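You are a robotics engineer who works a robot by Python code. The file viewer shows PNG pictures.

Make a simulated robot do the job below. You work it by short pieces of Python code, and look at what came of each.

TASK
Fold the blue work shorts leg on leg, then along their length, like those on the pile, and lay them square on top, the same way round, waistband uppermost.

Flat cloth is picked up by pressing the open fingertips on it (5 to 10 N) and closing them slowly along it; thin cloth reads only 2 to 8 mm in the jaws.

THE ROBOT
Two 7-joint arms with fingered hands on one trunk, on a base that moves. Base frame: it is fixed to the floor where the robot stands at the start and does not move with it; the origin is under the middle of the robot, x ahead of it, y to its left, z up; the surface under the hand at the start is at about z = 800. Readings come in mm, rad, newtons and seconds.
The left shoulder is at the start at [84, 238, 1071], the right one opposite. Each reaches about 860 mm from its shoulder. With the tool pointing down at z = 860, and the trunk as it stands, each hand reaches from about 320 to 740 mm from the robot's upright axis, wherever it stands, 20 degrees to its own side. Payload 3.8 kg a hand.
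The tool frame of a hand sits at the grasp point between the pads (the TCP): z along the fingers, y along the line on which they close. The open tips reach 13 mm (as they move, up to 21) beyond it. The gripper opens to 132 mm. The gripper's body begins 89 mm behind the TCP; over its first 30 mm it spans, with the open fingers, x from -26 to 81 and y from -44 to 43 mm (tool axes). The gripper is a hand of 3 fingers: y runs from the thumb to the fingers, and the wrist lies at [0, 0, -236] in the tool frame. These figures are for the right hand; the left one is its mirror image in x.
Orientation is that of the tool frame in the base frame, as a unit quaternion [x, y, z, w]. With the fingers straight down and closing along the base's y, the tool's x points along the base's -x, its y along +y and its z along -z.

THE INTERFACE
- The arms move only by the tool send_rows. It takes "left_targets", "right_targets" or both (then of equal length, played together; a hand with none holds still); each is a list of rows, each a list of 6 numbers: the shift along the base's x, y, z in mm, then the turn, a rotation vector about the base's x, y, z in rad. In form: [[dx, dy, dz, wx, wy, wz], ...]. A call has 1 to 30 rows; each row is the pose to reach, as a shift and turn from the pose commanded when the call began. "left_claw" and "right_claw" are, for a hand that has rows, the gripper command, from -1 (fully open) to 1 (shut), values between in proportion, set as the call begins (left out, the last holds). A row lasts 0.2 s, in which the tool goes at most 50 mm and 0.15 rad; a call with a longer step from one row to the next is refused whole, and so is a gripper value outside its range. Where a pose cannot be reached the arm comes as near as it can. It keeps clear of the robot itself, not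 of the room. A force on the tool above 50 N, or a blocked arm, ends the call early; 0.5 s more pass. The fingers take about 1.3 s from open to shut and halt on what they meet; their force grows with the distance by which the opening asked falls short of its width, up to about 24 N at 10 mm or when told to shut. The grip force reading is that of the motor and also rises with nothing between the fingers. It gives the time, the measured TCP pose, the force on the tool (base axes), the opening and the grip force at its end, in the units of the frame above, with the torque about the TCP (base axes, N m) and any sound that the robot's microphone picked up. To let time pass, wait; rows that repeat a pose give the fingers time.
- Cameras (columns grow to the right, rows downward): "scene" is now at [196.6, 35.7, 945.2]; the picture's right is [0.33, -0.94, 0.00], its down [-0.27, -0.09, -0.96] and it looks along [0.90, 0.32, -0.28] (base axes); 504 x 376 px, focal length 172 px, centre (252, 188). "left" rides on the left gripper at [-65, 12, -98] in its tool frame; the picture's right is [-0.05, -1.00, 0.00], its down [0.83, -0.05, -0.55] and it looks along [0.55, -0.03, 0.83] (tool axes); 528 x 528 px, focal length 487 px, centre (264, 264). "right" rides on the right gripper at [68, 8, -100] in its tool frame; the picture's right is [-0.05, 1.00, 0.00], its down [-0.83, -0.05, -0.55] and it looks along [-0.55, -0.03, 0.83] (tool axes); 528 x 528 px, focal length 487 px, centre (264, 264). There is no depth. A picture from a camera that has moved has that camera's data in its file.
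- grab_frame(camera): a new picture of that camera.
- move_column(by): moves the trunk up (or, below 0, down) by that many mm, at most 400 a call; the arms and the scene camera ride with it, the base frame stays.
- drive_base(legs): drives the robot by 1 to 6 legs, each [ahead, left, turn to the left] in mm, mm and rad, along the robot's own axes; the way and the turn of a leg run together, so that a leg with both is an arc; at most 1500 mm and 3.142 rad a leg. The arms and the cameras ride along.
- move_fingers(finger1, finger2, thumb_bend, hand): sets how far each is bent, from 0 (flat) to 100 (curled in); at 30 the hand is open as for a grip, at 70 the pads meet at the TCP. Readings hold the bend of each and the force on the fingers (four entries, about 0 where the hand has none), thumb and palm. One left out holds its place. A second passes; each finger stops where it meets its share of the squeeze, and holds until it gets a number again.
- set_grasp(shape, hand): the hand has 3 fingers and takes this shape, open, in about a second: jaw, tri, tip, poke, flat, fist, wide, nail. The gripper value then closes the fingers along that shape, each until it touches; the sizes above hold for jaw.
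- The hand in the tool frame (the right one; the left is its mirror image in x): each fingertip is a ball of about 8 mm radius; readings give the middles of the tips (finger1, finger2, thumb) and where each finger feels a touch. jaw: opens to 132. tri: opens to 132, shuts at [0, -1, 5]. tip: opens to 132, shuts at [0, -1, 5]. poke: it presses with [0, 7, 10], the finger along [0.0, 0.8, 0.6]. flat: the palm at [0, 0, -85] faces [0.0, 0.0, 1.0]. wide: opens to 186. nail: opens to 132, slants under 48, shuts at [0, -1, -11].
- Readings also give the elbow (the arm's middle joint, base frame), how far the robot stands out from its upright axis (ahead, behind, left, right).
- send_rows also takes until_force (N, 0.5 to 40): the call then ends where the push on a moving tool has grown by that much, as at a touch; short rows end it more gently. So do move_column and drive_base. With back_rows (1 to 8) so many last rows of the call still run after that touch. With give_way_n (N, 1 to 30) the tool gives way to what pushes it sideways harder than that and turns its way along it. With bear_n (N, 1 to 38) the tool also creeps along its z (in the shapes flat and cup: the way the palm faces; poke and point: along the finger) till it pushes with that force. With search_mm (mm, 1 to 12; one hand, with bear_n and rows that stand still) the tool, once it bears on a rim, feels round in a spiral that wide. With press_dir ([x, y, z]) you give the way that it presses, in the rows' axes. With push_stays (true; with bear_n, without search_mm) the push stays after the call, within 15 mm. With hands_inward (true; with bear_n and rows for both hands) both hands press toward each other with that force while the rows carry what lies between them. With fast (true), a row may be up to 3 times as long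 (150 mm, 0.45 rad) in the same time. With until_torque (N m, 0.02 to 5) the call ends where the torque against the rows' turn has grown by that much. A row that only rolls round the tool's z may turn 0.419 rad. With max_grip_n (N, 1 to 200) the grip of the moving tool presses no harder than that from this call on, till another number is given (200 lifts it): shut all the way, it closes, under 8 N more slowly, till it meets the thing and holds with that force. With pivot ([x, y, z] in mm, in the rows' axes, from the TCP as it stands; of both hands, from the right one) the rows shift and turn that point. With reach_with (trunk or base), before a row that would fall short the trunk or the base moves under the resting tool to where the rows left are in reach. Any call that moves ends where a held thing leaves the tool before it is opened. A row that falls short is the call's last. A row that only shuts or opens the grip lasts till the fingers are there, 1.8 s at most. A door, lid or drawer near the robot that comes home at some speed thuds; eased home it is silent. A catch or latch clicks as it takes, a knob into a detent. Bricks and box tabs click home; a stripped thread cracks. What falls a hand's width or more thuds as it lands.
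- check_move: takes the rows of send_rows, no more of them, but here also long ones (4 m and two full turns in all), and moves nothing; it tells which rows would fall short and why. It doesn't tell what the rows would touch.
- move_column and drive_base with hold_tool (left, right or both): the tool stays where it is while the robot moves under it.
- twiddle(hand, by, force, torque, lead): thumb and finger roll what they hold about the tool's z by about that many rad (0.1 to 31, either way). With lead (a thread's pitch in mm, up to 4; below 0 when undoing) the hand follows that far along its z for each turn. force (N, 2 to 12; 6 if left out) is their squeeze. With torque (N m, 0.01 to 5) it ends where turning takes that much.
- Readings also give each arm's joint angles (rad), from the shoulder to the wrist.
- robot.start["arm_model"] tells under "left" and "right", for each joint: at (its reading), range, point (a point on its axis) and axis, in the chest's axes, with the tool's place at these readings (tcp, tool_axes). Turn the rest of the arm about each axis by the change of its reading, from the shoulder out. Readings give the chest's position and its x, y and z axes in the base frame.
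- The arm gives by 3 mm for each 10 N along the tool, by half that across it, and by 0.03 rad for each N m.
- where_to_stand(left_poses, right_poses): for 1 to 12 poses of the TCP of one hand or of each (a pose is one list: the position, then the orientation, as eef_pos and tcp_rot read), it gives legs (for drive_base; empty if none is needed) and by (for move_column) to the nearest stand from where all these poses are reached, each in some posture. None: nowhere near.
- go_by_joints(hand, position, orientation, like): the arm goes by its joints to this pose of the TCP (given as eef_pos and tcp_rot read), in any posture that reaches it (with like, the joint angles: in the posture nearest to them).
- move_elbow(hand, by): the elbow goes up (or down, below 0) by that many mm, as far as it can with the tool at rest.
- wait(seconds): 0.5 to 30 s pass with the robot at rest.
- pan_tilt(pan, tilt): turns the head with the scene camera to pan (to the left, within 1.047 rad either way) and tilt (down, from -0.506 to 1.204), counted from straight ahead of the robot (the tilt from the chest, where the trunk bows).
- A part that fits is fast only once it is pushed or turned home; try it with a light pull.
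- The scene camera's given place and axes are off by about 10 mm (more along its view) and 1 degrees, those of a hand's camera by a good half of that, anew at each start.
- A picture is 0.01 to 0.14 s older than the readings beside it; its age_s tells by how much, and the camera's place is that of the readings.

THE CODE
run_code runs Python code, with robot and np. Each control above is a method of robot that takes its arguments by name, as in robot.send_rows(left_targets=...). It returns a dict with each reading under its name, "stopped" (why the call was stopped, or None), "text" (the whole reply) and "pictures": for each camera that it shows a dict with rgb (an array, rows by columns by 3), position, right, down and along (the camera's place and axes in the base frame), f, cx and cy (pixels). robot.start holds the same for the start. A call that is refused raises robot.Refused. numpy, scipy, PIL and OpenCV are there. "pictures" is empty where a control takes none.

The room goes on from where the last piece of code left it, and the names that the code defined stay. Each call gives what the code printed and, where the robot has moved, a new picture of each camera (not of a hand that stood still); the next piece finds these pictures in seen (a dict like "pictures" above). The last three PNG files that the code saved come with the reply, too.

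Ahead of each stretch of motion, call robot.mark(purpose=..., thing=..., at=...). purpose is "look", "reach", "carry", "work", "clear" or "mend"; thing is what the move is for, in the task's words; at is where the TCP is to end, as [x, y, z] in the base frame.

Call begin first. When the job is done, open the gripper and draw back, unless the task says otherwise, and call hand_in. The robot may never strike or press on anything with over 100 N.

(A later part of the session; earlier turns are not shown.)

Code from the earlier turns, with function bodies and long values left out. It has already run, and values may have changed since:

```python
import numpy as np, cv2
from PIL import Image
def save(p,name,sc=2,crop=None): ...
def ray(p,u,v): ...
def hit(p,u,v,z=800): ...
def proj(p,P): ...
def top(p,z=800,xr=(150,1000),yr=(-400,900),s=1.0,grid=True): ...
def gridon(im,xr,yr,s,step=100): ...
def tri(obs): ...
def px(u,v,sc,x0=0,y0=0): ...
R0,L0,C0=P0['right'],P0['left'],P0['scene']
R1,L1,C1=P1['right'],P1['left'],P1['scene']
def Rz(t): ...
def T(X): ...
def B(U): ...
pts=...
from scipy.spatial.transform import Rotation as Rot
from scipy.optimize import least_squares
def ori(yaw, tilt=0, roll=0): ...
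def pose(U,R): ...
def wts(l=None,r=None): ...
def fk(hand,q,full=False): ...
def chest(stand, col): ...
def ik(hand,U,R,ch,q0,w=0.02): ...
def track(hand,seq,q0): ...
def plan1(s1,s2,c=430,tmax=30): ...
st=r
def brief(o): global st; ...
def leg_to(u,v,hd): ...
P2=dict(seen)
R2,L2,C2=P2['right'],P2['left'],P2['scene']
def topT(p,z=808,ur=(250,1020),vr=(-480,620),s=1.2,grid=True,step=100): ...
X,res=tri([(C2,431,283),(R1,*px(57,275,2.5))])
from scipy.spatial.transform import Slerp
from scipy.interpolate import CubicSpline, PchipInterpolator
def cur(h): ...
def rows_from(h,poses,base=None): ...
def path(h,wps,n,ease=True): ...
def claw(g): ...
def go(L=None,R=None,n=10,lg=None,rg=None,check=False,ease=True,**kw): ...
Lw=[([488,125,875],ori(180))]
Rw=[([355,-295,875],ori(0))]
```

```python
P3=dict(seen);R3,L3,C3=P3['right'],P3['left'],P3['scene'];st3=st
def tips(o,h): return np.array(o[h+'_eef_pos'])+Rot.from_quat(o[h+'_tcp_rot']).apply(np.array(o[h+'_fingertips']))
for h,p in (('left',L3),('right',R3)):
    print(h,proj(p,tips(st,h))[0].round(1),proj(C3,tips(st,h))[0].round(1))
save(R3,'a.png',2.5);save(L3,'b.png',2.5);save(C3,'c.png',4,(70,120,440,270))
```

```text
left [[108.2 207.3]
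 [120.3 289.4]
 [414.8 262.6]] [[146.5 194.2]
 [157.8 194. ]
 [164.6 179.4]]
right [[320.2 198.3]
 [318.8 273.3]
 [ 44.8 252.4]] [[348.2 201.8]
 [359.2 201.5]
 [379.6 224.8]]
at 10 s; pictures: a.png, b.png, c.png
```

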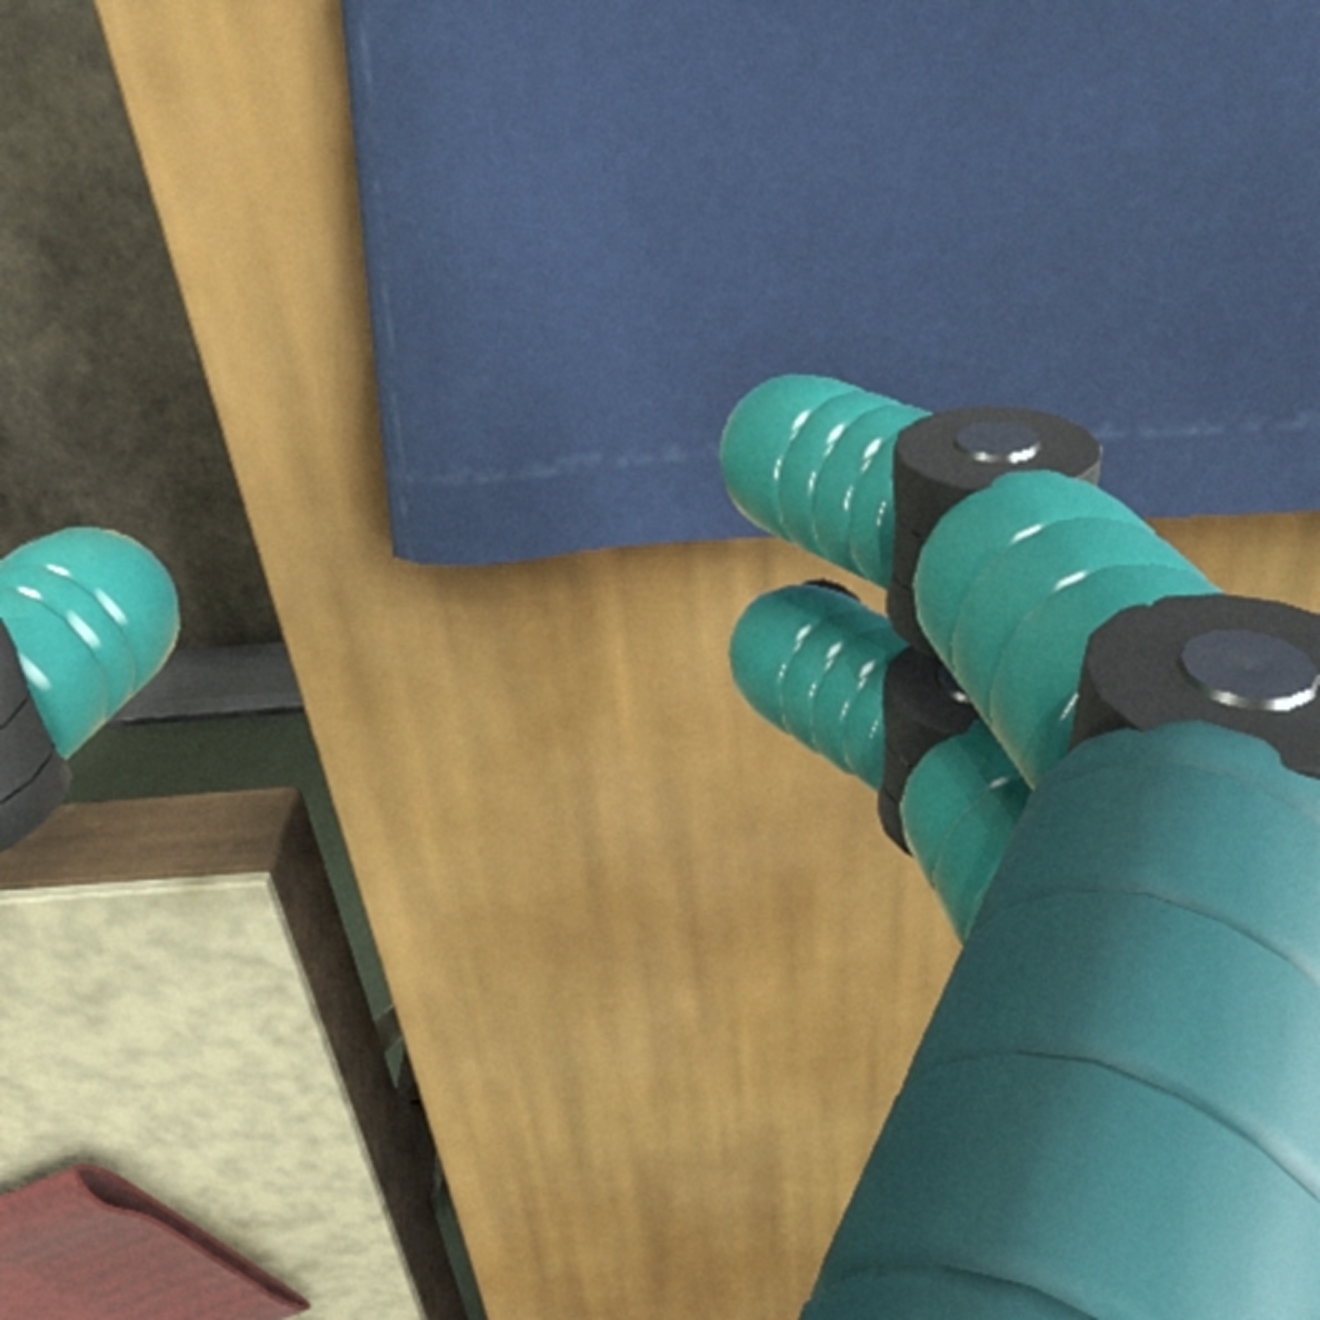

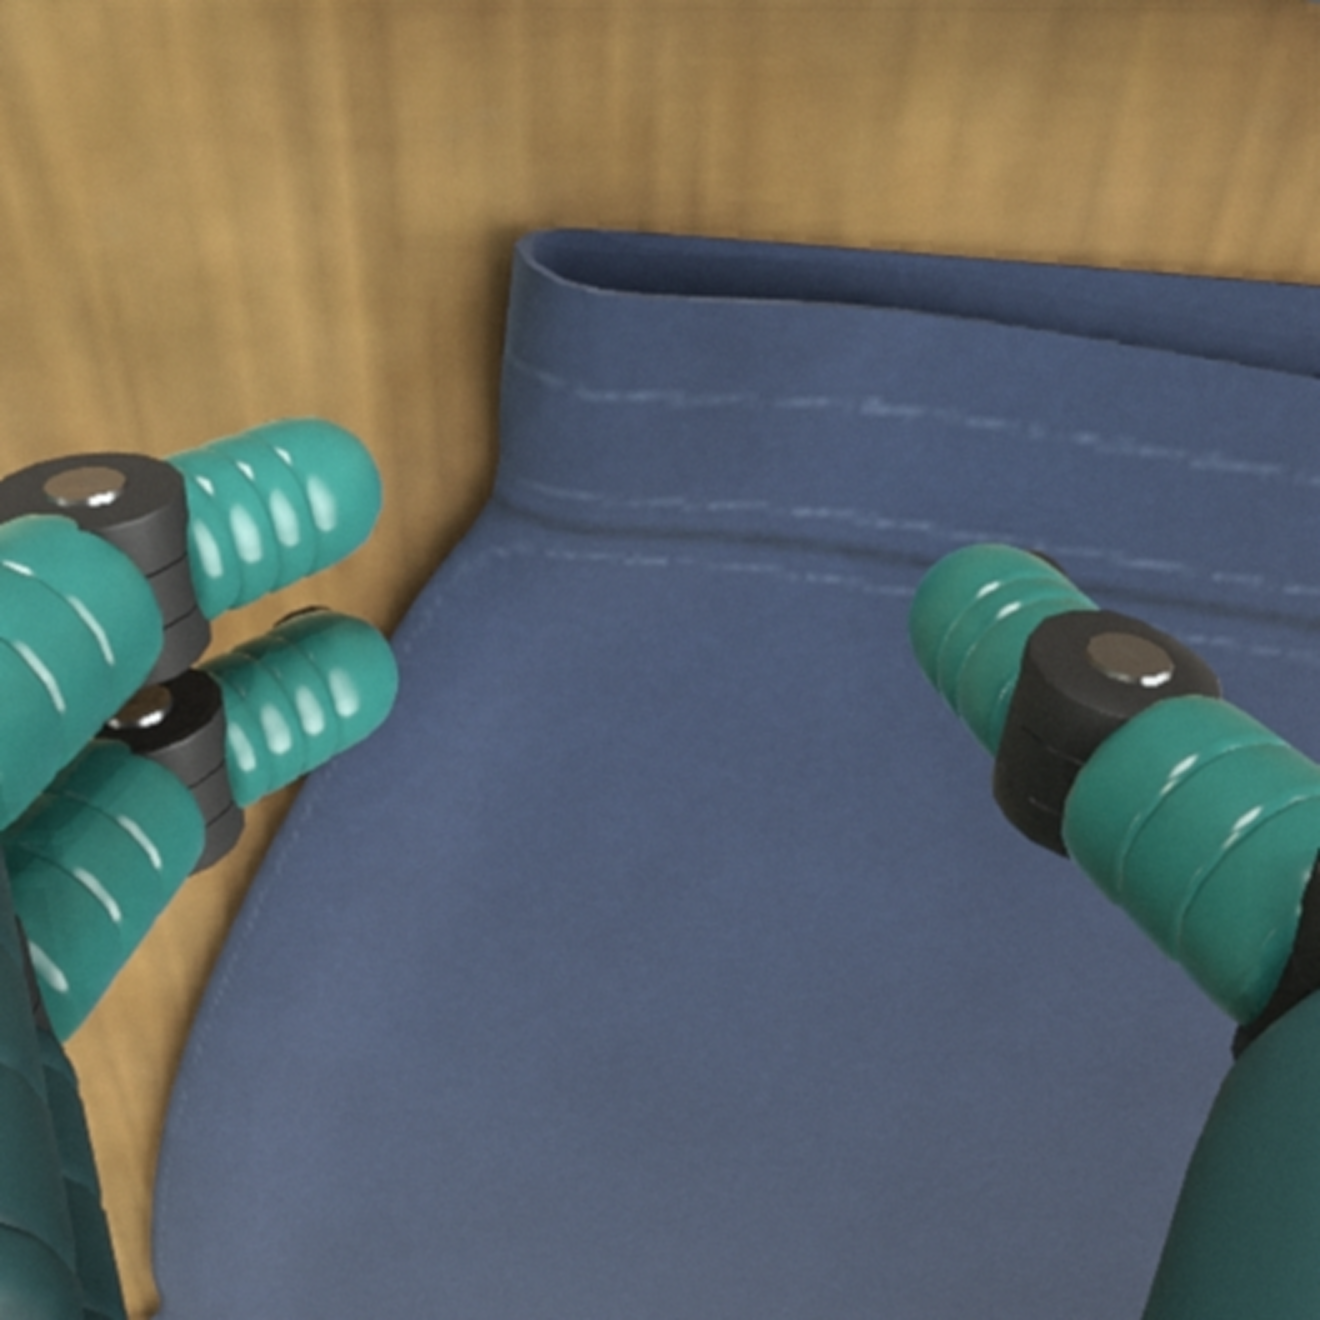

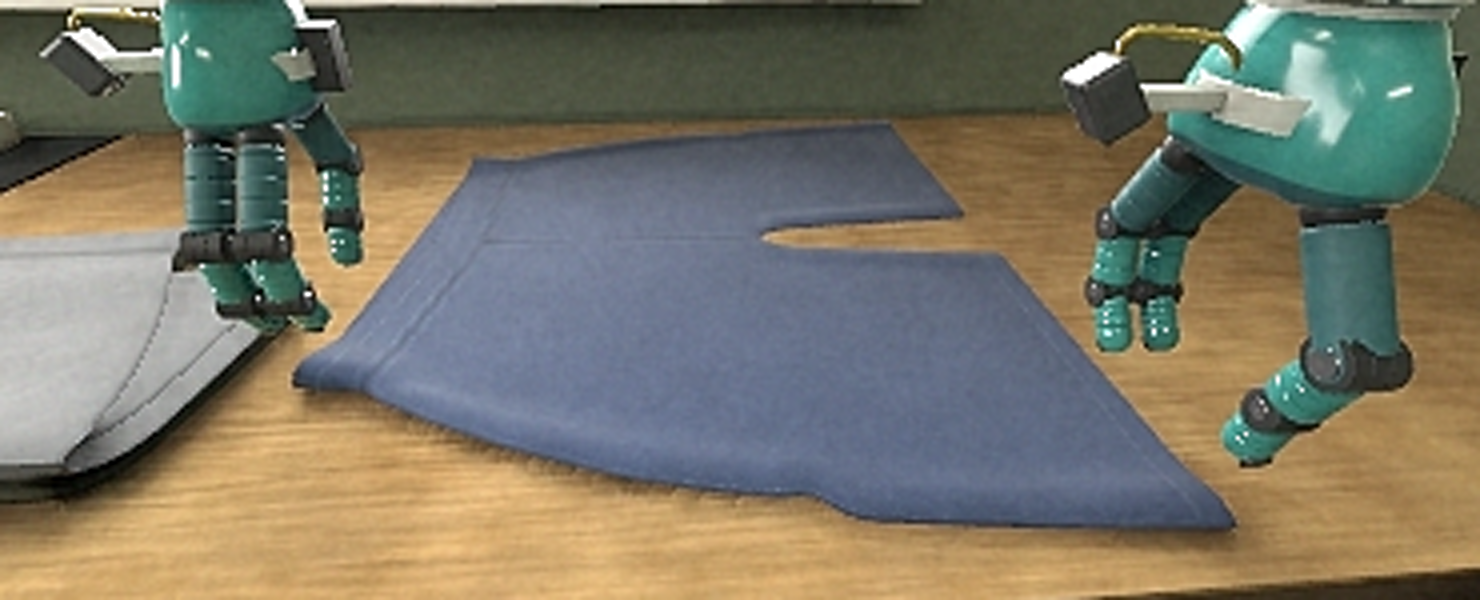

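```python
for h,p in (('left',L3),('right',R3)):
    Rm=Rot.from_quat(st[h+'_tcp_rot']);print(h,Rm.inv().apply(np.array(p['position'])-st[h+'_eef_pos']).round(1),Rm.inv().apply([p['right'],p['down'],p['along']]).round(3),p['f'])
for nm,PP in (('right',[R0,R1,R2,R3]),('left',[L0,L1,L2,L3]),('scene',[C0,C1,C2,C3])):
    for p in PP: p['cam']=nm
def corr(p,x):
    M=np.array([p['right'],p['down'],p['along']],float).T
    M2=M@Rot.from_rotvec(x[:3]).as_matrix()
    q=dict(p);q['right'],q['down'],q['along']=M2.T;q['position']=np.array(p['position'])+M@x[3:6];return q
pts['hemNO']+=[(R2,74,153),(C2,*px(1138,754,3)),(R3,*px(394,555,2.5))]
pts['hemNI']+=[(R2,165,356),(C2,*px(962,550,3))]
pts['hemFI']+=[(R2,183,392),(C2,*px(934,521,3))]
pts['hemFO']+=[(R2,231,503),(C2,*px(878,454,3))]
pts['crotch']+=[(R2,315,353),(C2,*px(778,537,3))]
pts['wN']+=[(C2,*px(429,645,3)),(L3,*px(517,245,2.5))]
pts['wF']+=[(C2,*px(565,479,3))]
pts['pileNR']+=[(C2,*px(257,710,3)),(L2,338,30)]
pts['pileNL']+=[(L2,10,77)]
pts['pilehem1']+=[(C2,*px(427,562,3))]
pts['pilehem2']+=[(C2,*px(444,572,3))]
pts['pileWR']+=[(C2,*px(360,532,3))]
pts['pileWL']=[(C2,*px(168,537,3)),(C1,*px(648,218,6,60,140))]
pts['sillTop']+=[(C2,*px(906,341,3))]
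pts['bench']=[(C2,*px(1316,817,3)),(R1,*px(57,275,2.5)),(R3,*px(272,876,2.5))]
tl,tr=tips(st3,'left'),tips(st3,'right')
known=[(R3,px(800,454,2.5),tr[0],5),(R3,px(799,655,2.5),tr[1],5),(R3,px(99,607,2.5),tr[2],5),
(L3,px(302,497,2.5),tl[0],5),(L3,px(328,682,2.5),tl[1],5),(L3,px(989,624,2.5),tl[2],5),
(C3,px(312,316,4,70,120),tl[1],1.5),(C3,px(346,250,4,70,120),tl[2],1.5),(C3,px(1113,335,4,70,120),tr[0],1.5),(C3,px(1160,334,4,70,120),tr[1],1.5),(C3,px(1242,440,4,70,120),tr[2],1.5)]
edge=[(R1,px(0,381,2.5)),(R1,px(603,0,2.5)),(L1,px(100,912,2.5)),(L1,px(1319,526,2.5)),(R3,px(95,0,2.5)),(R3,px(300,690,2.5)),(R3,px(487,1319,2.5)),(C2,px(0,891,3)),(C2,px(1511,769,3)),(C0,px(0,1090,3)),(C0,px(1511,917,3)),(C1,px(45,718,3)),(C1,px(870,1127,3)),(L2,(36,167)),(L2,(527,106)),(R2,(0,141)),(R2,(527,6))]
names=list(pts);X0=np.array([tri(pts[n])[0] for n in names]);cams=['left','right','scene']
def res(x):
    cx={c:x[6*i:6*i+6] for i,c in enumerate(cams)};zt,e0,e1=x[18:21];X=x[21:].reshape(-1,3);o=[]
    for n,Xi in zip(names,X):
        for p,u,v in pts[n]:
            uv,w=proj(corr(p,cx[p['cam']]),Xi);o+=list((uv-[u,v])/np.hypot(0.7,2*p['f']/w))
    for p,uv,Xi,s in known: o+=list((proj(corr(p,cx[p['cam']]),Xi)[0]-uv)/s)
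    for p,uv in edge:
        U=T(hit(corr(p,cx[p['cam']]),*uv,zt));o.append((U[0]-e0-e1*U[1])/2.5)
    for c in cams:
        k=1 if c=='scene' else .6
        o+=list(cx[c][:3]/(0.014*k))+list(cx[c][3:]/(np.array([7,7,12])*k))
    o.append((zt-800)/5)
    return np.array(o)
s=least_squares(res,np.r_[np.zeros(18),800,305,0,X0.ravel()],loss='soft_l1')
CX={c:s.x[6*i:6*i+6] for i,c in enumerate(cams)}
for c in cams: print(c,np.degrees(CX[c][:3]).round(2),CX[c][3:].round(1))
print(s.x[18:21],np.abs(s.fun).max(),s.fun.std())
for n,Xi in zip(names,s.x[21:].reshape(-1,3)): print(n,T(Xi).round())
def cam(name,src=None): return corr((src or seen)[name],CX[name])
def mark_tips(p,h,z,dU=(0,0,0)):
    im=p['rgb'].copy()
    for t in tips(st,h):
        t=t+B(dU);t[2]=z;uv,w=proj(p,t);cv2.circle(im,tuple(int(a) for a in uv.round()),int(8*p['f']/w),(255,0,0),1)
    return im
save(mark_tips(cam('right',P3),'right',805),'a.png',1.5);save(mark_tips(cam('left',P3),'left',805),'b.png',1.5)
```

```text
left [-64.8   3.7 -96.1] [[-0.054 -0.999 -0.003]
 [ 0.831 -0.043 -0.554]
 [ 0.553 -0.032  0.833]] 486.7
right [  66.4   23.1 -106.3] [[-0.054  0.999 -0.012]
 [-0.831 -0.051 -0.554]
 [-0.554 -0.019  0.833]] 486.7
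left [ 0.21  0.06 -0.28] [  0.5   4.  -10.9]
right [-0.23 -0.33  0.79] [0.6 2.7 4.5]
scene [-0.29  0.09  0.18] [10.5 -6.5 18. ]
[ 7.99776787e+02  3.05188853e+02 -6.56358944e-03] 2.948819153192934 0.5550965224275466
hemNO [ 332. -326.  806.]
hemNI [ 613. -337.  800.]
hemFI [ 684. -336.  802.]
hemFO [ 959. -347.  806.]
crotch [ 652. -147.  805.]
wN [467. 146. 811.]
wF [847. 137. 812.]
pileNR [391. 210. 828.]
pileNL [388. 476. 831.]
pilehem1 [589. 201. 823.]
pilehem2 [576. 181. 819.]
pileWR [658. 302. 825.]
sillTop [ 949. -364.  977.]
sillBot [ 949. -368.  950.]
pileWL [639. 469. 836.]
bench [ 290. -402.  797.]
at 10 s; pictures: a.png, b.png
```

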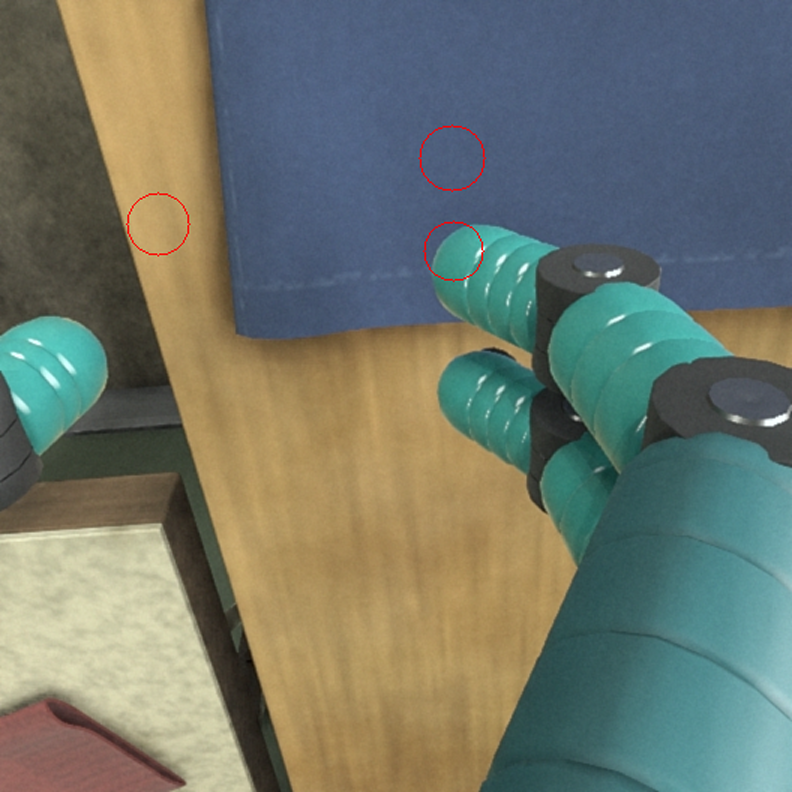

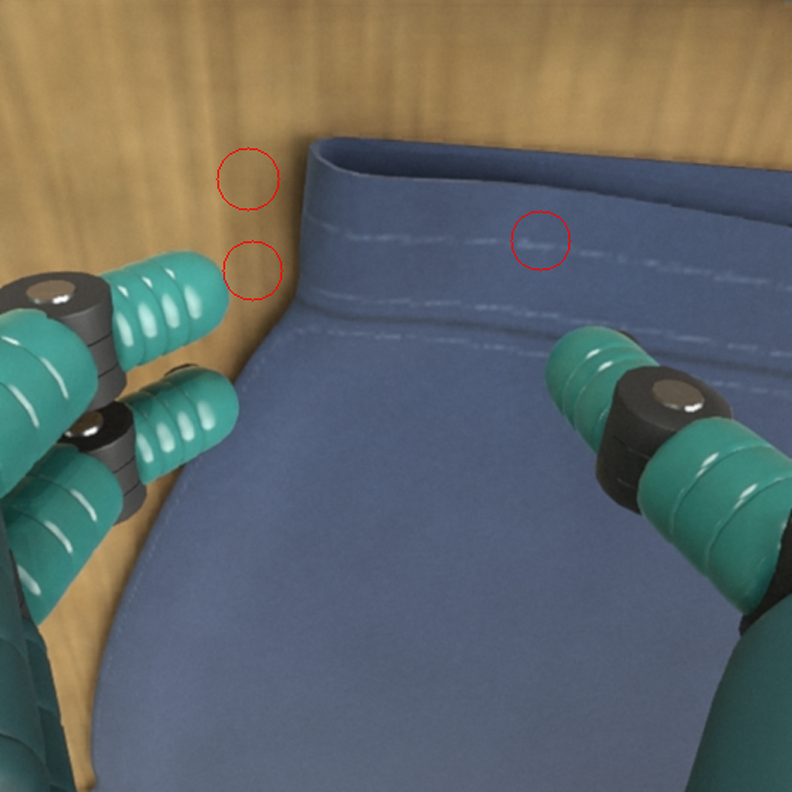

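```python
go([([490,120,819],ori(180))],[([359,-292,819],ori(0))],n=5)
Z=[[0,0,0,0,0,0]]
o=brief(robot.send_rows(left_targets=Z*5,right_targets=Z*5,bear_n=7))
print(o['left_finger forces'],o['right_finger forces'],o['left_fingertips'],o['right_fingertips'])
```

```text
t=11.8 stop=None base(uv)=[-93. -40.] hd=-10.0
  l P [490.4 120.9 819.9] y [-1.   -0.01 -0.01] z [ 0.01 -0.   -1.  ] F [-0.6 -1.   2.4] gap 56.1 gf 0.0 q [ 1.2   0.84 -1.12  1.23 -1.79  1.41  0.78]
  r P [ 358.3 -291.8  818. ] y [ 1.  0. -0.] z [-0.  0. -1.] F [-0.5  0.7 -0.4] gap 56.1 gf 0.0 q [ 1.29  0.82 -1.3   1.52  1.39 -1.36  0.79]
   ["left joints allow a turn about the tool's z of: [3.665, -2.269]", "right joints allow a turn about the tool's z of: [2.269, -3.665]"]
t=13.1 stop=None base(uv)=[-93. -41.] hd=-10.0
  l P [490.4 121.1 819.5] y [-1.   -0.01 -0.02] z [ 0.02 -0.   -1.  ] F [-1.4 -0.4  8.4] gap 55.8 gf 0.0 q [ 1.2   0.84 -1.12  1.23 -1.79  1.4   0.79]
  r P [ 359.4 -292.   811.2] y [1.   0.   0.01] z [ 0.01  0.   -1.  ] F [-1.  -0.4  8.8] gap 55.8 gf 0.0 q [ 1.27  0.81 -1.31  1.51  1.37 -1.34  0.79]
   ["left joints allow a turn about the tool's z of: [3.665, -2.269]", "right joints allow a turn about the tool's z of: [2.269, -3.665]"]
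[0.0, 0.0, 0.0, 0.0, 0.1, 0.1] [0.0, 0.1, 0.0, 0.0, 0.0, 0.1] [[-11.9, 36.4, 4.2], [11.8, 36.3, 4.5], [-0.5, -37.4, 4.2]] [[12.0, 34.9, 4.9], [-12.4, 35.3, 4.6], [0.8, -37.2, 3.3]]
at 13 s; pictures: scene, right, left
```

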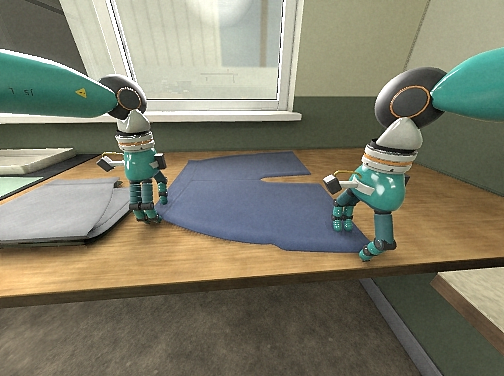

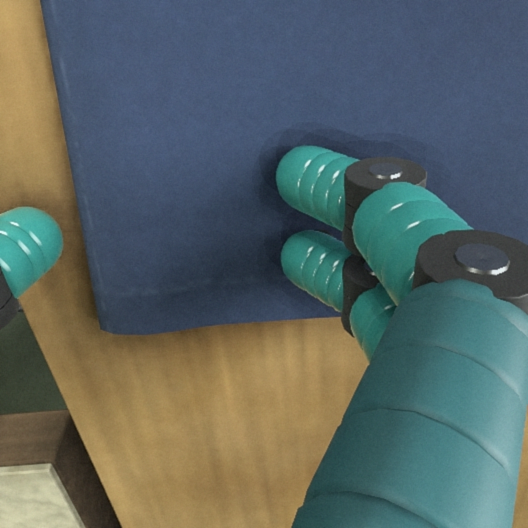

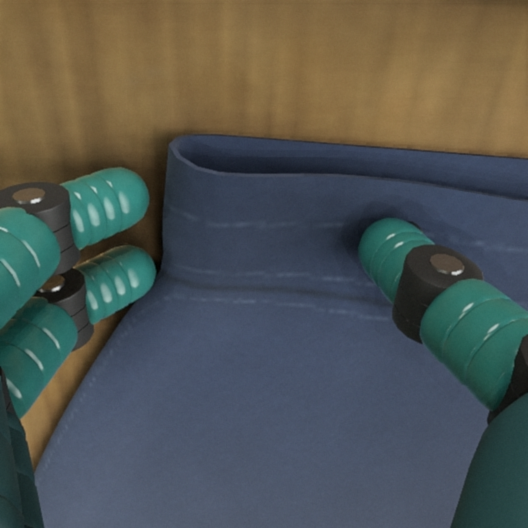

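```python
robot.mark(purpose="work",thing="blue work shorts: pinch up the near edge",at=list(map(float,B([359,-292,811]))))
ims=[]
for g in (44,32,20):
    o=brief(robot.send_rows(left_targets=Z*2,right_targets=Z*2,left_claw=claw(g),right_claw=claw(g),bear_n=7))
    print(o['left_finger forces'],o['right_finger forces'])
    ims.append(np.vstack([o['pictures']['left']['rgb'],o['pictures']['right']['rgb']]))
Image.fromarray(np.hstack(ims)).save('a.png')
```

```text
t=15.1 stop=None base(uv)=[-93. -41.] hd=-10.0
  l P [489.9 120.4 817.7] y [-1.   -0.   -0.01] z [ 0.01 -0.   -1.  ] F [-1.6 -2.1 10.1] gap 25.4 gf 0.8 q [ 1.2   0.84 -1.12  1.22 -1.79  1.41  0.78]
  r P [ 361.  -291.5  811.2] y [1.   0.   0.01] z [ 0.01  0.   -1.  ] F [2.1 1.4 9. ] gap 36.6 gf 0.3 q [ 1.27  0.81 -1.31  1.5   1.36 -1.34  0.79]
   ["left joints allow a turn about the tool's z of: [3.665, -2.269]", "right joints allow a turn about the tool's z of: [2.269, -3.665]"]
[1.7, 1.3, 0.1, 0.0, 0.1, 0.0] [0.0, 0.0, 0.1, 0.1, 0.1, 0.1]
Traceback (most recent call last):
  File "code18", line 7, in <module>
    ims.append(np.vstack([o['pictures']['left']['rgb'],o['pictures']['right']['rgb']]))
                          ~~~~~~~~~~~~~^^^^^^^^
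KeyError: 'left'
at 15 s; pictures: scene, right, left
```

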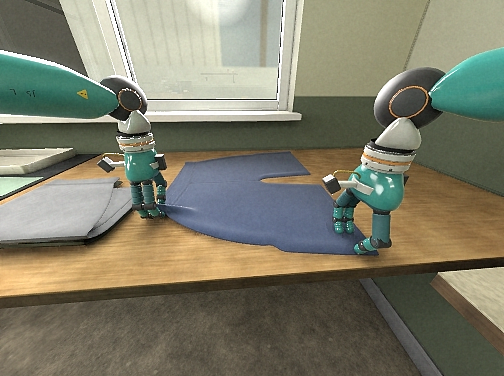

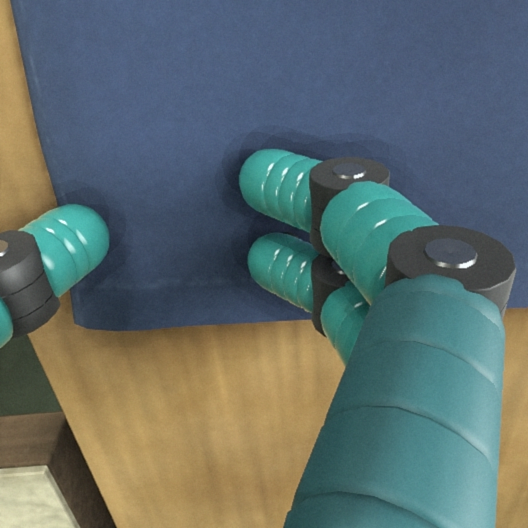

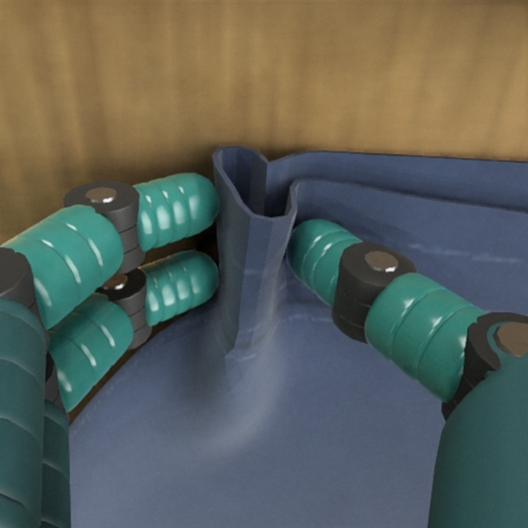

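```python
print(st['text']);print(T(tips(st,'right')).round(1),T(tips(st,'left')).round(1))
save(seen['scene'],'c.png',5,(110,170,400,270))
```

```text
time: 15.1
left_eef_pos: [394.8, 314.1, 817.7]
left_tcp_rot: [0.843, -0.538, 0.003, -0.003]
left_wrist_force: [-0.6, -2.6, 10.1]
left_mean force: [-0.79, -2.43, 8.68]
left_ft_torque: [0.35, -0.07, -0.01]
left_finger_gap: 25.4
left_finger_force: 0.8
left_shape: jaw
left_bend: [64.0, 64.0, 63.0]
left_finger forces: [1.7, 1.3, 0.1, 0.0, 0.1, 0.0]
left_fingertips: [[-11.4, 17.5, 4.3], [12.1, 17.7, 4.1], [0.3, -17.0, 1.2]]
left_touch: [[-10.7, 15.9, 12.8], [11.9, 17.7, 12.8], -]
left_joint angles: [1.196, 0.836, -1.117, 1.218, -1.791, 1.407, 0.778]
left_elbow: [108.0, 385.1, 1105.9]
right_eef_pos: [449.8, -114.0, 811.2]
right_tcp_rot: [0.538, 0.843, 0.006, 0.003]
right_wrist_force: [1.3, 2.1, 9.0]
right_mean force: [1.09, 1.65, 7.46]
right_ft_torque: [0.03, -0.32, 0.08]
right_finger_gap: 36.6
right_finger_force: 0.3
right_shape: jaw
right_bend: [59.0, 59.0, 60.0]
right_finger forces: [0.0, 0.0, 0.1, 0.1, 0.1, 0.1]
right_fingertips: [[12.6, 27.6, 5.4], [-11.8, 27.3, 5.3], [0.3, -25.3, 3.5]]
right_joint angles: [1.274, 0.81, -1.306, 1.503, 1.365, -1.337, 0.787]
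right_elbow: [321.1, -376.9, 1118.0]
left joints allow a turn about the tool's z of: [3.665, -2.269]
right joints allow a turn about the tool's z of: [2.269, -3.665]
trunk travel left (down, up): [-480.0, 2.0]
robot x, y, heading: [-67.4, -75.7, 0.257]
stands out: [610.0, 280.0, 470.0, 460.0]
chest position: [-87.3, -82.8, 1182.3]
chest axes: [[0.959, 0.2528, -0.1282], [-0.2549, 0.967, 0.0001], [0.124, 0.0326, 0.9918]]
head pan, tilt: [0.099, 0.499]
[[ 388.6 -278.8  806.2]
 [ 388.4 -303.2  806.2]
 [ 335.8 -291.3  807.4]] [[472.4 131.7 813.2]
 [472.3 108.2 813.5]
 [506.9 120.1 816.6]]
at 15 s; pictures: c.png
```

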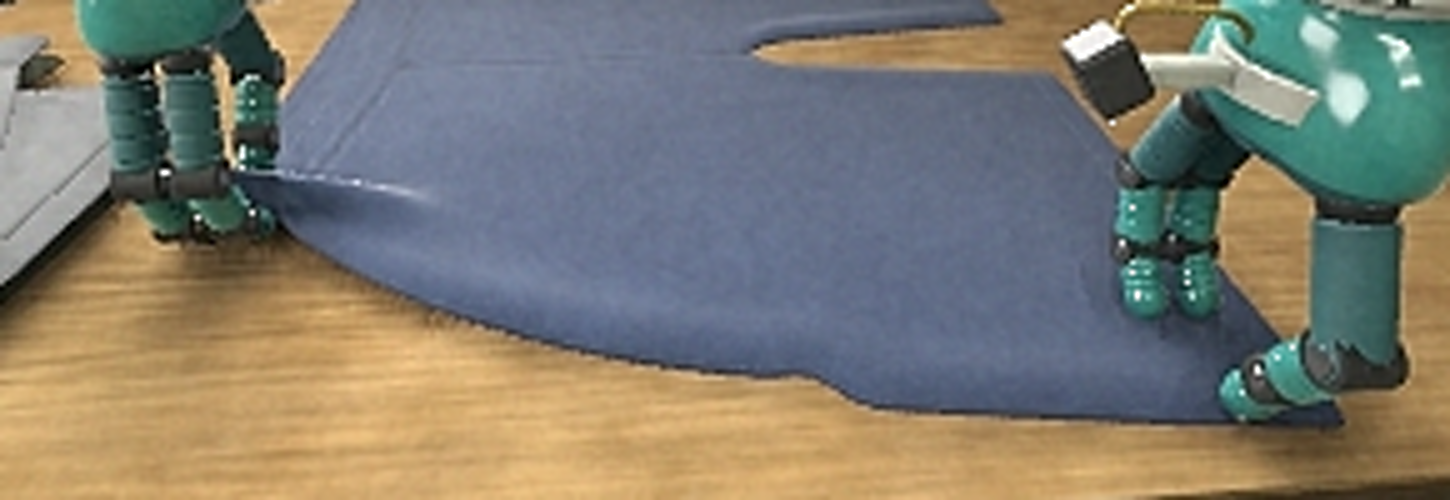

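```python
w=B([0,-0.04,0])
o=brief(robot.send_rows(right_targets=[[0,0,0]+list(w*0.5),[0,0,0]+list(w),[0,0,0]+list(w)],bear_n=8))
print(T(o['right_ft_torque']).round(2),o['right_finger forces'],o['right_fingertips'],o.get('right_touch'))
```

```text
t=16.0 stop=None base(uv)=[-93. -40.] hd=-10.0
  l P [490.1 120.4 818. ] y [-1.   -0.   -0.01] z [ 0.01 -0.   -1.  ] F [-1.6 -1.7  9.4] gap 25.1 gf 0.7 q [ 1.2   0.84 -1.12  1.22 -1.79  1.41  0.78]
  r P [ 359.7 -291.5  810.8] y [1.   0.   0.05] z [ 0.05  0.   -1.  ] F [0.4 1.3 6.7] gap 36.9 gf 1.0 q [ 1.26  0.83 -1.3   1.55  1.33 -1.31  0.82]
   ["right joints allow a turn about the tool's z of: [2.269, -3.84]"]
[-0.06 -0.01  0.1 ] [0.0, 0.0, 0.1, 0.1, 3.6, 0.0] [[12.6, 27.6, 5.4], [-11.8, 27.3, 5.3], [0.9, -23.9, 2.8]] [None, None, [-3.8, -25.8, 13.5]]
at 16 s; pictures: scene
```

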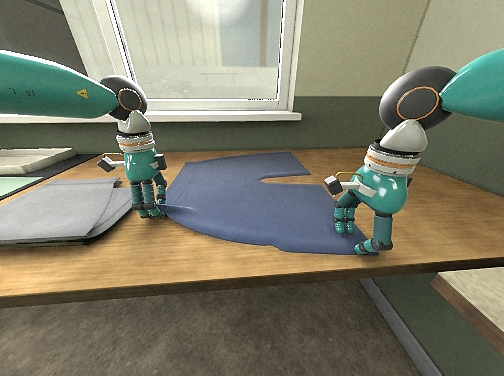

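```python
def fin(o):
    for h in ('left','right'): print('   ',h[0],'tq',T(o[h+'_ft_torque']).round(2),o[h+'_finger forces'],o[h+'_fingertips'])
for g in (26,12,0):
    o=brief(robot.send_rows(left_targets=Z*2,right_targets=Z*2,left_claw=claw(min(g,16)),right_claw=claw(g),bear_n=8));fin(o)
```

```text
t=17.7 stop=None base(uv)=[-93. -41.] hd=-10.0
  l P [490.8 119.7 817.6] y [-1.   -0.   -0.01] z [ 0.01 -0.   -1.  ] F [-1.4 -2.4 12.2] gap 12.1 gf 0.8 q [ 1.2   0.83 -1.12  1.21 -1.79  1.4   0.78]
  r P [ 360.3 -290.7  810. ] y [ 1.   -0.    0.05] z [ 0.05  0.01 -1.  ] F [ 0.1  1.2 13.2] gap 14.3 gf 0.4 q [ 1.26  0.83 -1.3   1.55  1.33 -1.31  0.82]
   ["left joints allow a turn about the tool's z of: [3.665, -2.269]", "right joints allow a turn about the tool's z of: [2.269, -3.84]"]
    l tq [ 0.27 -0.19 -0.01] [1.6, 2.6, 0.0, 0.0, 0.0, 0.1] [[-12.5, 11.2, 4.4], [11.5, 11.8, 4.7], [-0.5, -10.6, 1.2]]
    r tq [-0.08 -0.04  0.05] [0.0, 0.1, 0.0, 0.1, 0.0, 0.0] [[12.0, 13.5, 3.9], [-11.9, 12.4, 4.5], [-0.2, -10.3, 1.9]]
t=18.6 stop=None base(uv)=[-93. -40.] hd=-10.0
  l P [490.6 119.6 818.6] y [-1.   -0.   -0.01] z [ 0.01 -0.   -1.  ] F [-2.3 -2.1  8.7] gap 11.8 gf 0.1 q [ 1.2   0.84 -1.12  1.22 -1.79  1.41  0.78]
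  r P [ 360.  -290.7  810.4] y [ 1.   -0.    0.05] z [ 0.05  0.01 -1.  ] F [0.9 1.5 5.7] gap 12.7 gf 2.9 q [ 1.26  0.83 -1.3   1.55  1.33 -1.31  0.82]
   ["left joints allow a turn about the tool's z of: [3.665, -2.269]", "right joints allow a turn about the tool's z of: [2.269, -3.84]"]
    l tq [ 0.31 -0.2  -0.01] [0.5, 0.6, 0.1, 0.0, 0.0, 0.0] [[-11.5, 14.4, 4.7], [11.9, 12.4, 4.6], [0.2, -11.1, 3.7]]
    r tq [-0.03 -0.05  0.05] [0.1, 0.1, 0.1, 0.0, 0.1, 0.0] [[13.1, 11.9, 3.6], [-11.9, 12.4, 4.5], [-0.1, -8.9, 2.1]]
t=19.8 stop=None base(uv)=[-93. -41.] hd=-10.0
  l P [489.1 119.7 820.6] y [-1. -0. -0.] z [ 0. -0. -1.] F [-4.9 -2.2 10.4] gap 0.0 gf 15.8 q [ 1.2   0.84 -1.11  1.22 -1.78  1.41  0.78]
  r P [ 360.7 -290.3  810. ] y [1.   0.   0.05] z [ 0.05  0.01 -1.  ] F [1.4 2.9 8.7] gap 8.7 gf 24.0 q [ 1.26  0.83 -1.3   1.55  1.32 -1.31  0.82]
   ["left joints allow a turn about the tool's z of: [3.665, -2.269]", "right joints allow a turn about the tool's z of: [2.269, -3.84]"]
    l tq [ 0.22 -0.08 -0.05] [0.0, 6.1, 0.1, 0.1, 0.1, 0.0] [[-12.2, 6.1, 7.1], [11.8, 8.0, 7.3], [0.0, -14.1, 5.2]]
    r tq [-0.08 -0.13  0.09] [0.0, 0.1, 0.1, 0.0, 0.0, 0.1] [[11.7, 7.8, 3.4], [-12.2, 9.5, 2.9], [-0.1, -4.7, 1.1]]
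at 20 s; pictures: scene, right, left
```

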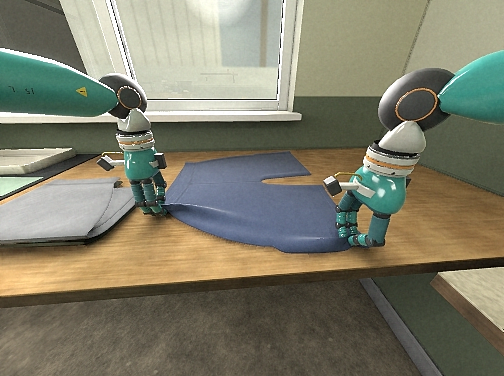

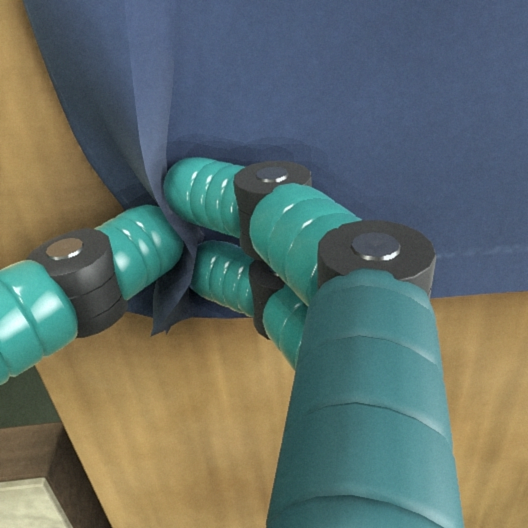

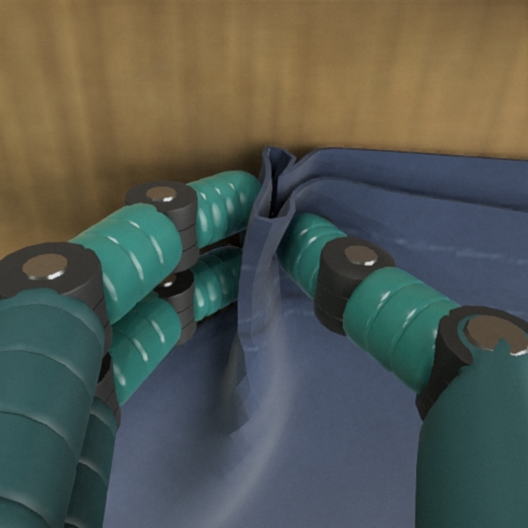

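```python
robot.mark(purpose="work",thing="blue work shorts: draw clear of the sill and fold leg on leg",at=list(map(float,B([175,-290,880]))))
go([([480,120,838],ori(180)),([425,120,850],ori(180))],[([352,-290,830],ori(0,3)),([297,-290,848],ori(0,3))],n=7);fin(st)
Image.fromarray(topT(cam('scene',robot.grab_frame(camera='scene')['pictures']),z=806,ur=(150,1020))).save('a.png')
```

```text
t=21.8 stop=None base(uv)=[-93. -41.] hd=-10.0
  l P [426.2 120.5 844.9] y [-1. -0.  0.] z [ 0.  0. -1.] F [-1.1 -2.8 -0.2] gap 0.0 gf 23.7 q [ 1.15  1.   -1.09  1.6  -1.78  1.46  0.99]
  r P [ 295.5 -292.1  842.9] y [1.   0.   0.04] z [ 0.04 -0.01 -1.  ] F [ 0.7  2.  -0.6] gap 8.1 gf 24.1 q [ 1.24  0.98 -1.28  1.88  1.32 -1.38  1.  ]
   ["left joints allow a turn about the tool's z of: [4.014, -2.094]", "right joints allow a turn about the tool's z of: [2.094, -4.014]"]
    l tq [ 0.28 -0.14 -0.02] [0.0, 0.0, 0.0, 0.1, 0.1, 0.0] [[-11.9, 5.5, 5.5], [11.7, 5.0, 6.4], [0.5, -11.5, 4.8]]
    r tq [-0.03 -0.02  0.04] [0.1, 0.1, 0.1, 0.1, 0.0, 0.1] [[11.7, 7.8, 3.4], [-12.2, 8.9, 3.1], [-0.1, -4.7, 1.1]]
at 22 s; pictures: scene, right, left, a.png
```

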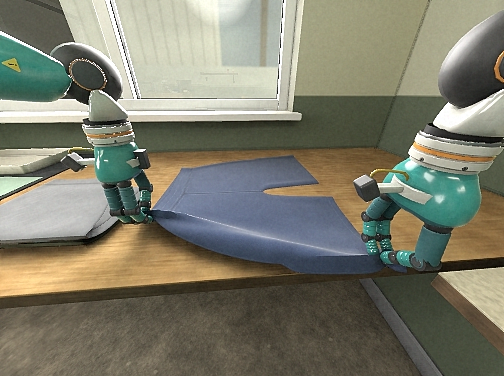

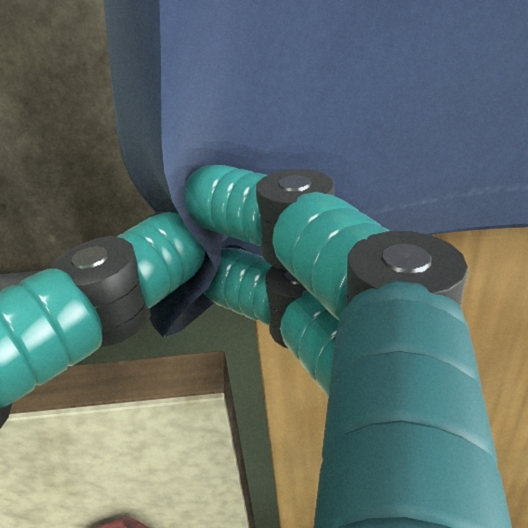

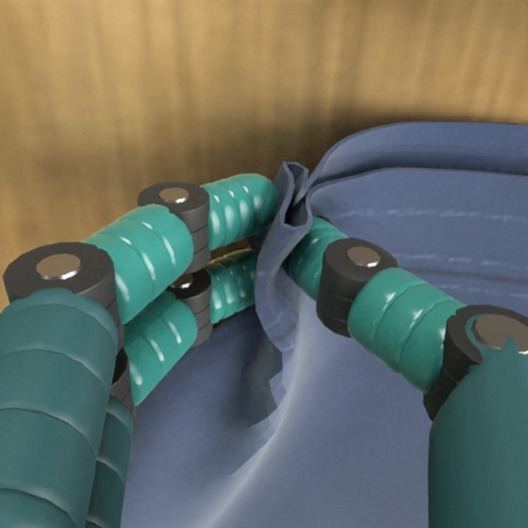

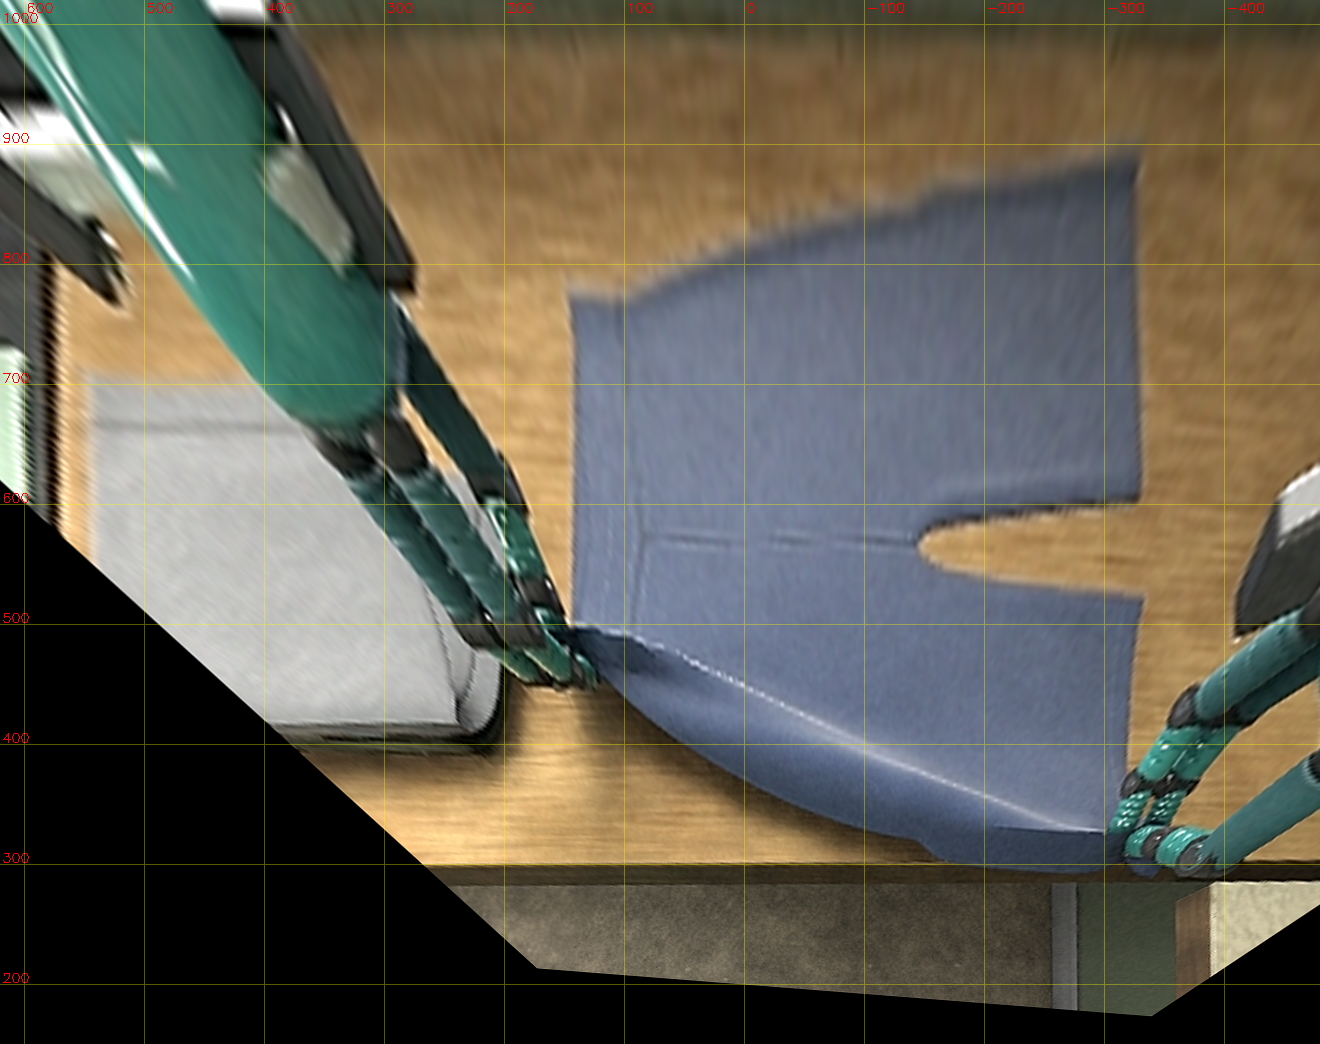

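```python
Lw=[([300,120,868],ori(180))];Rw=[([173,-290,890],ori(0))]
go(Lw,Rw,n=9,check=True)
go(Lw,Rw,n=9);fin(st)
def sc(): return cam('scene',robot.grab_frame(camera='scene')['pictures'])
C4=sc();Image.fromarray(topT(C4,z=806,ur=(150,1020))).save('a.png');save(C4,'b.png',3)
```

```text
every row is in reach
left fingertips at the last pose, as now bent (base frame): [[213.0, 244.0, 863.0], [223.0, 222.0, 862.0], [232.0, 240.0, 864.0]]
right fingertips at the last pose, as now bent (base frame): [[280.0, -177.0, 887.0], [291.0, -198.0, 887.0], [274.0, -193.0, 889.0]]
t=24.4 stop=None base(uv)=[-93. -41.] hd=-10.0
  l P [299.8 120.9 868.2] y [-1. -0.  0.] z [-0.  0. -1.] F [-0.8 -2.6 -0.6] gap 0.0 gf 24.2 q [ 1.05  1.18 -1.06  2.14 -1.8   1.5   1.35]
  r P [ 172.7 -289.9  889.2] y [ 1.  0. -0.] z [-0.  0. -1.] F [ 0.5  1.8 -0.9] gap 8.1 gf 23.8 q [ 1.22  1.21 -1.23  2.35  1.38 -1.44  1.24]
   ["left joints allow a turn about the tool's z of: [4.363, -1.745]", "right joints allow a turn about the tool's z of: [1.745, -4.189]"]
    l tq [ 0.27 -0.1  -0.02] [0.1, 0.1, 0.0, 0.1, 0.0, 0.1] [[-11.9, 5.5, 5.5], [11.7, 5.0, 6.4], [0.5, -11.5, 4.8]]
    r tq [-0.04 -0.02  0.05] [0.1, 0.1, 0.0, 0.0, 0.1, 0.0] [[11.7, 7.8, 3.4], [-12.2, 8.9, 3.1], [-0.1, -4.7, 1.1]]
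at 25 s; pictures: scene, right, left, a.png, b.png
```

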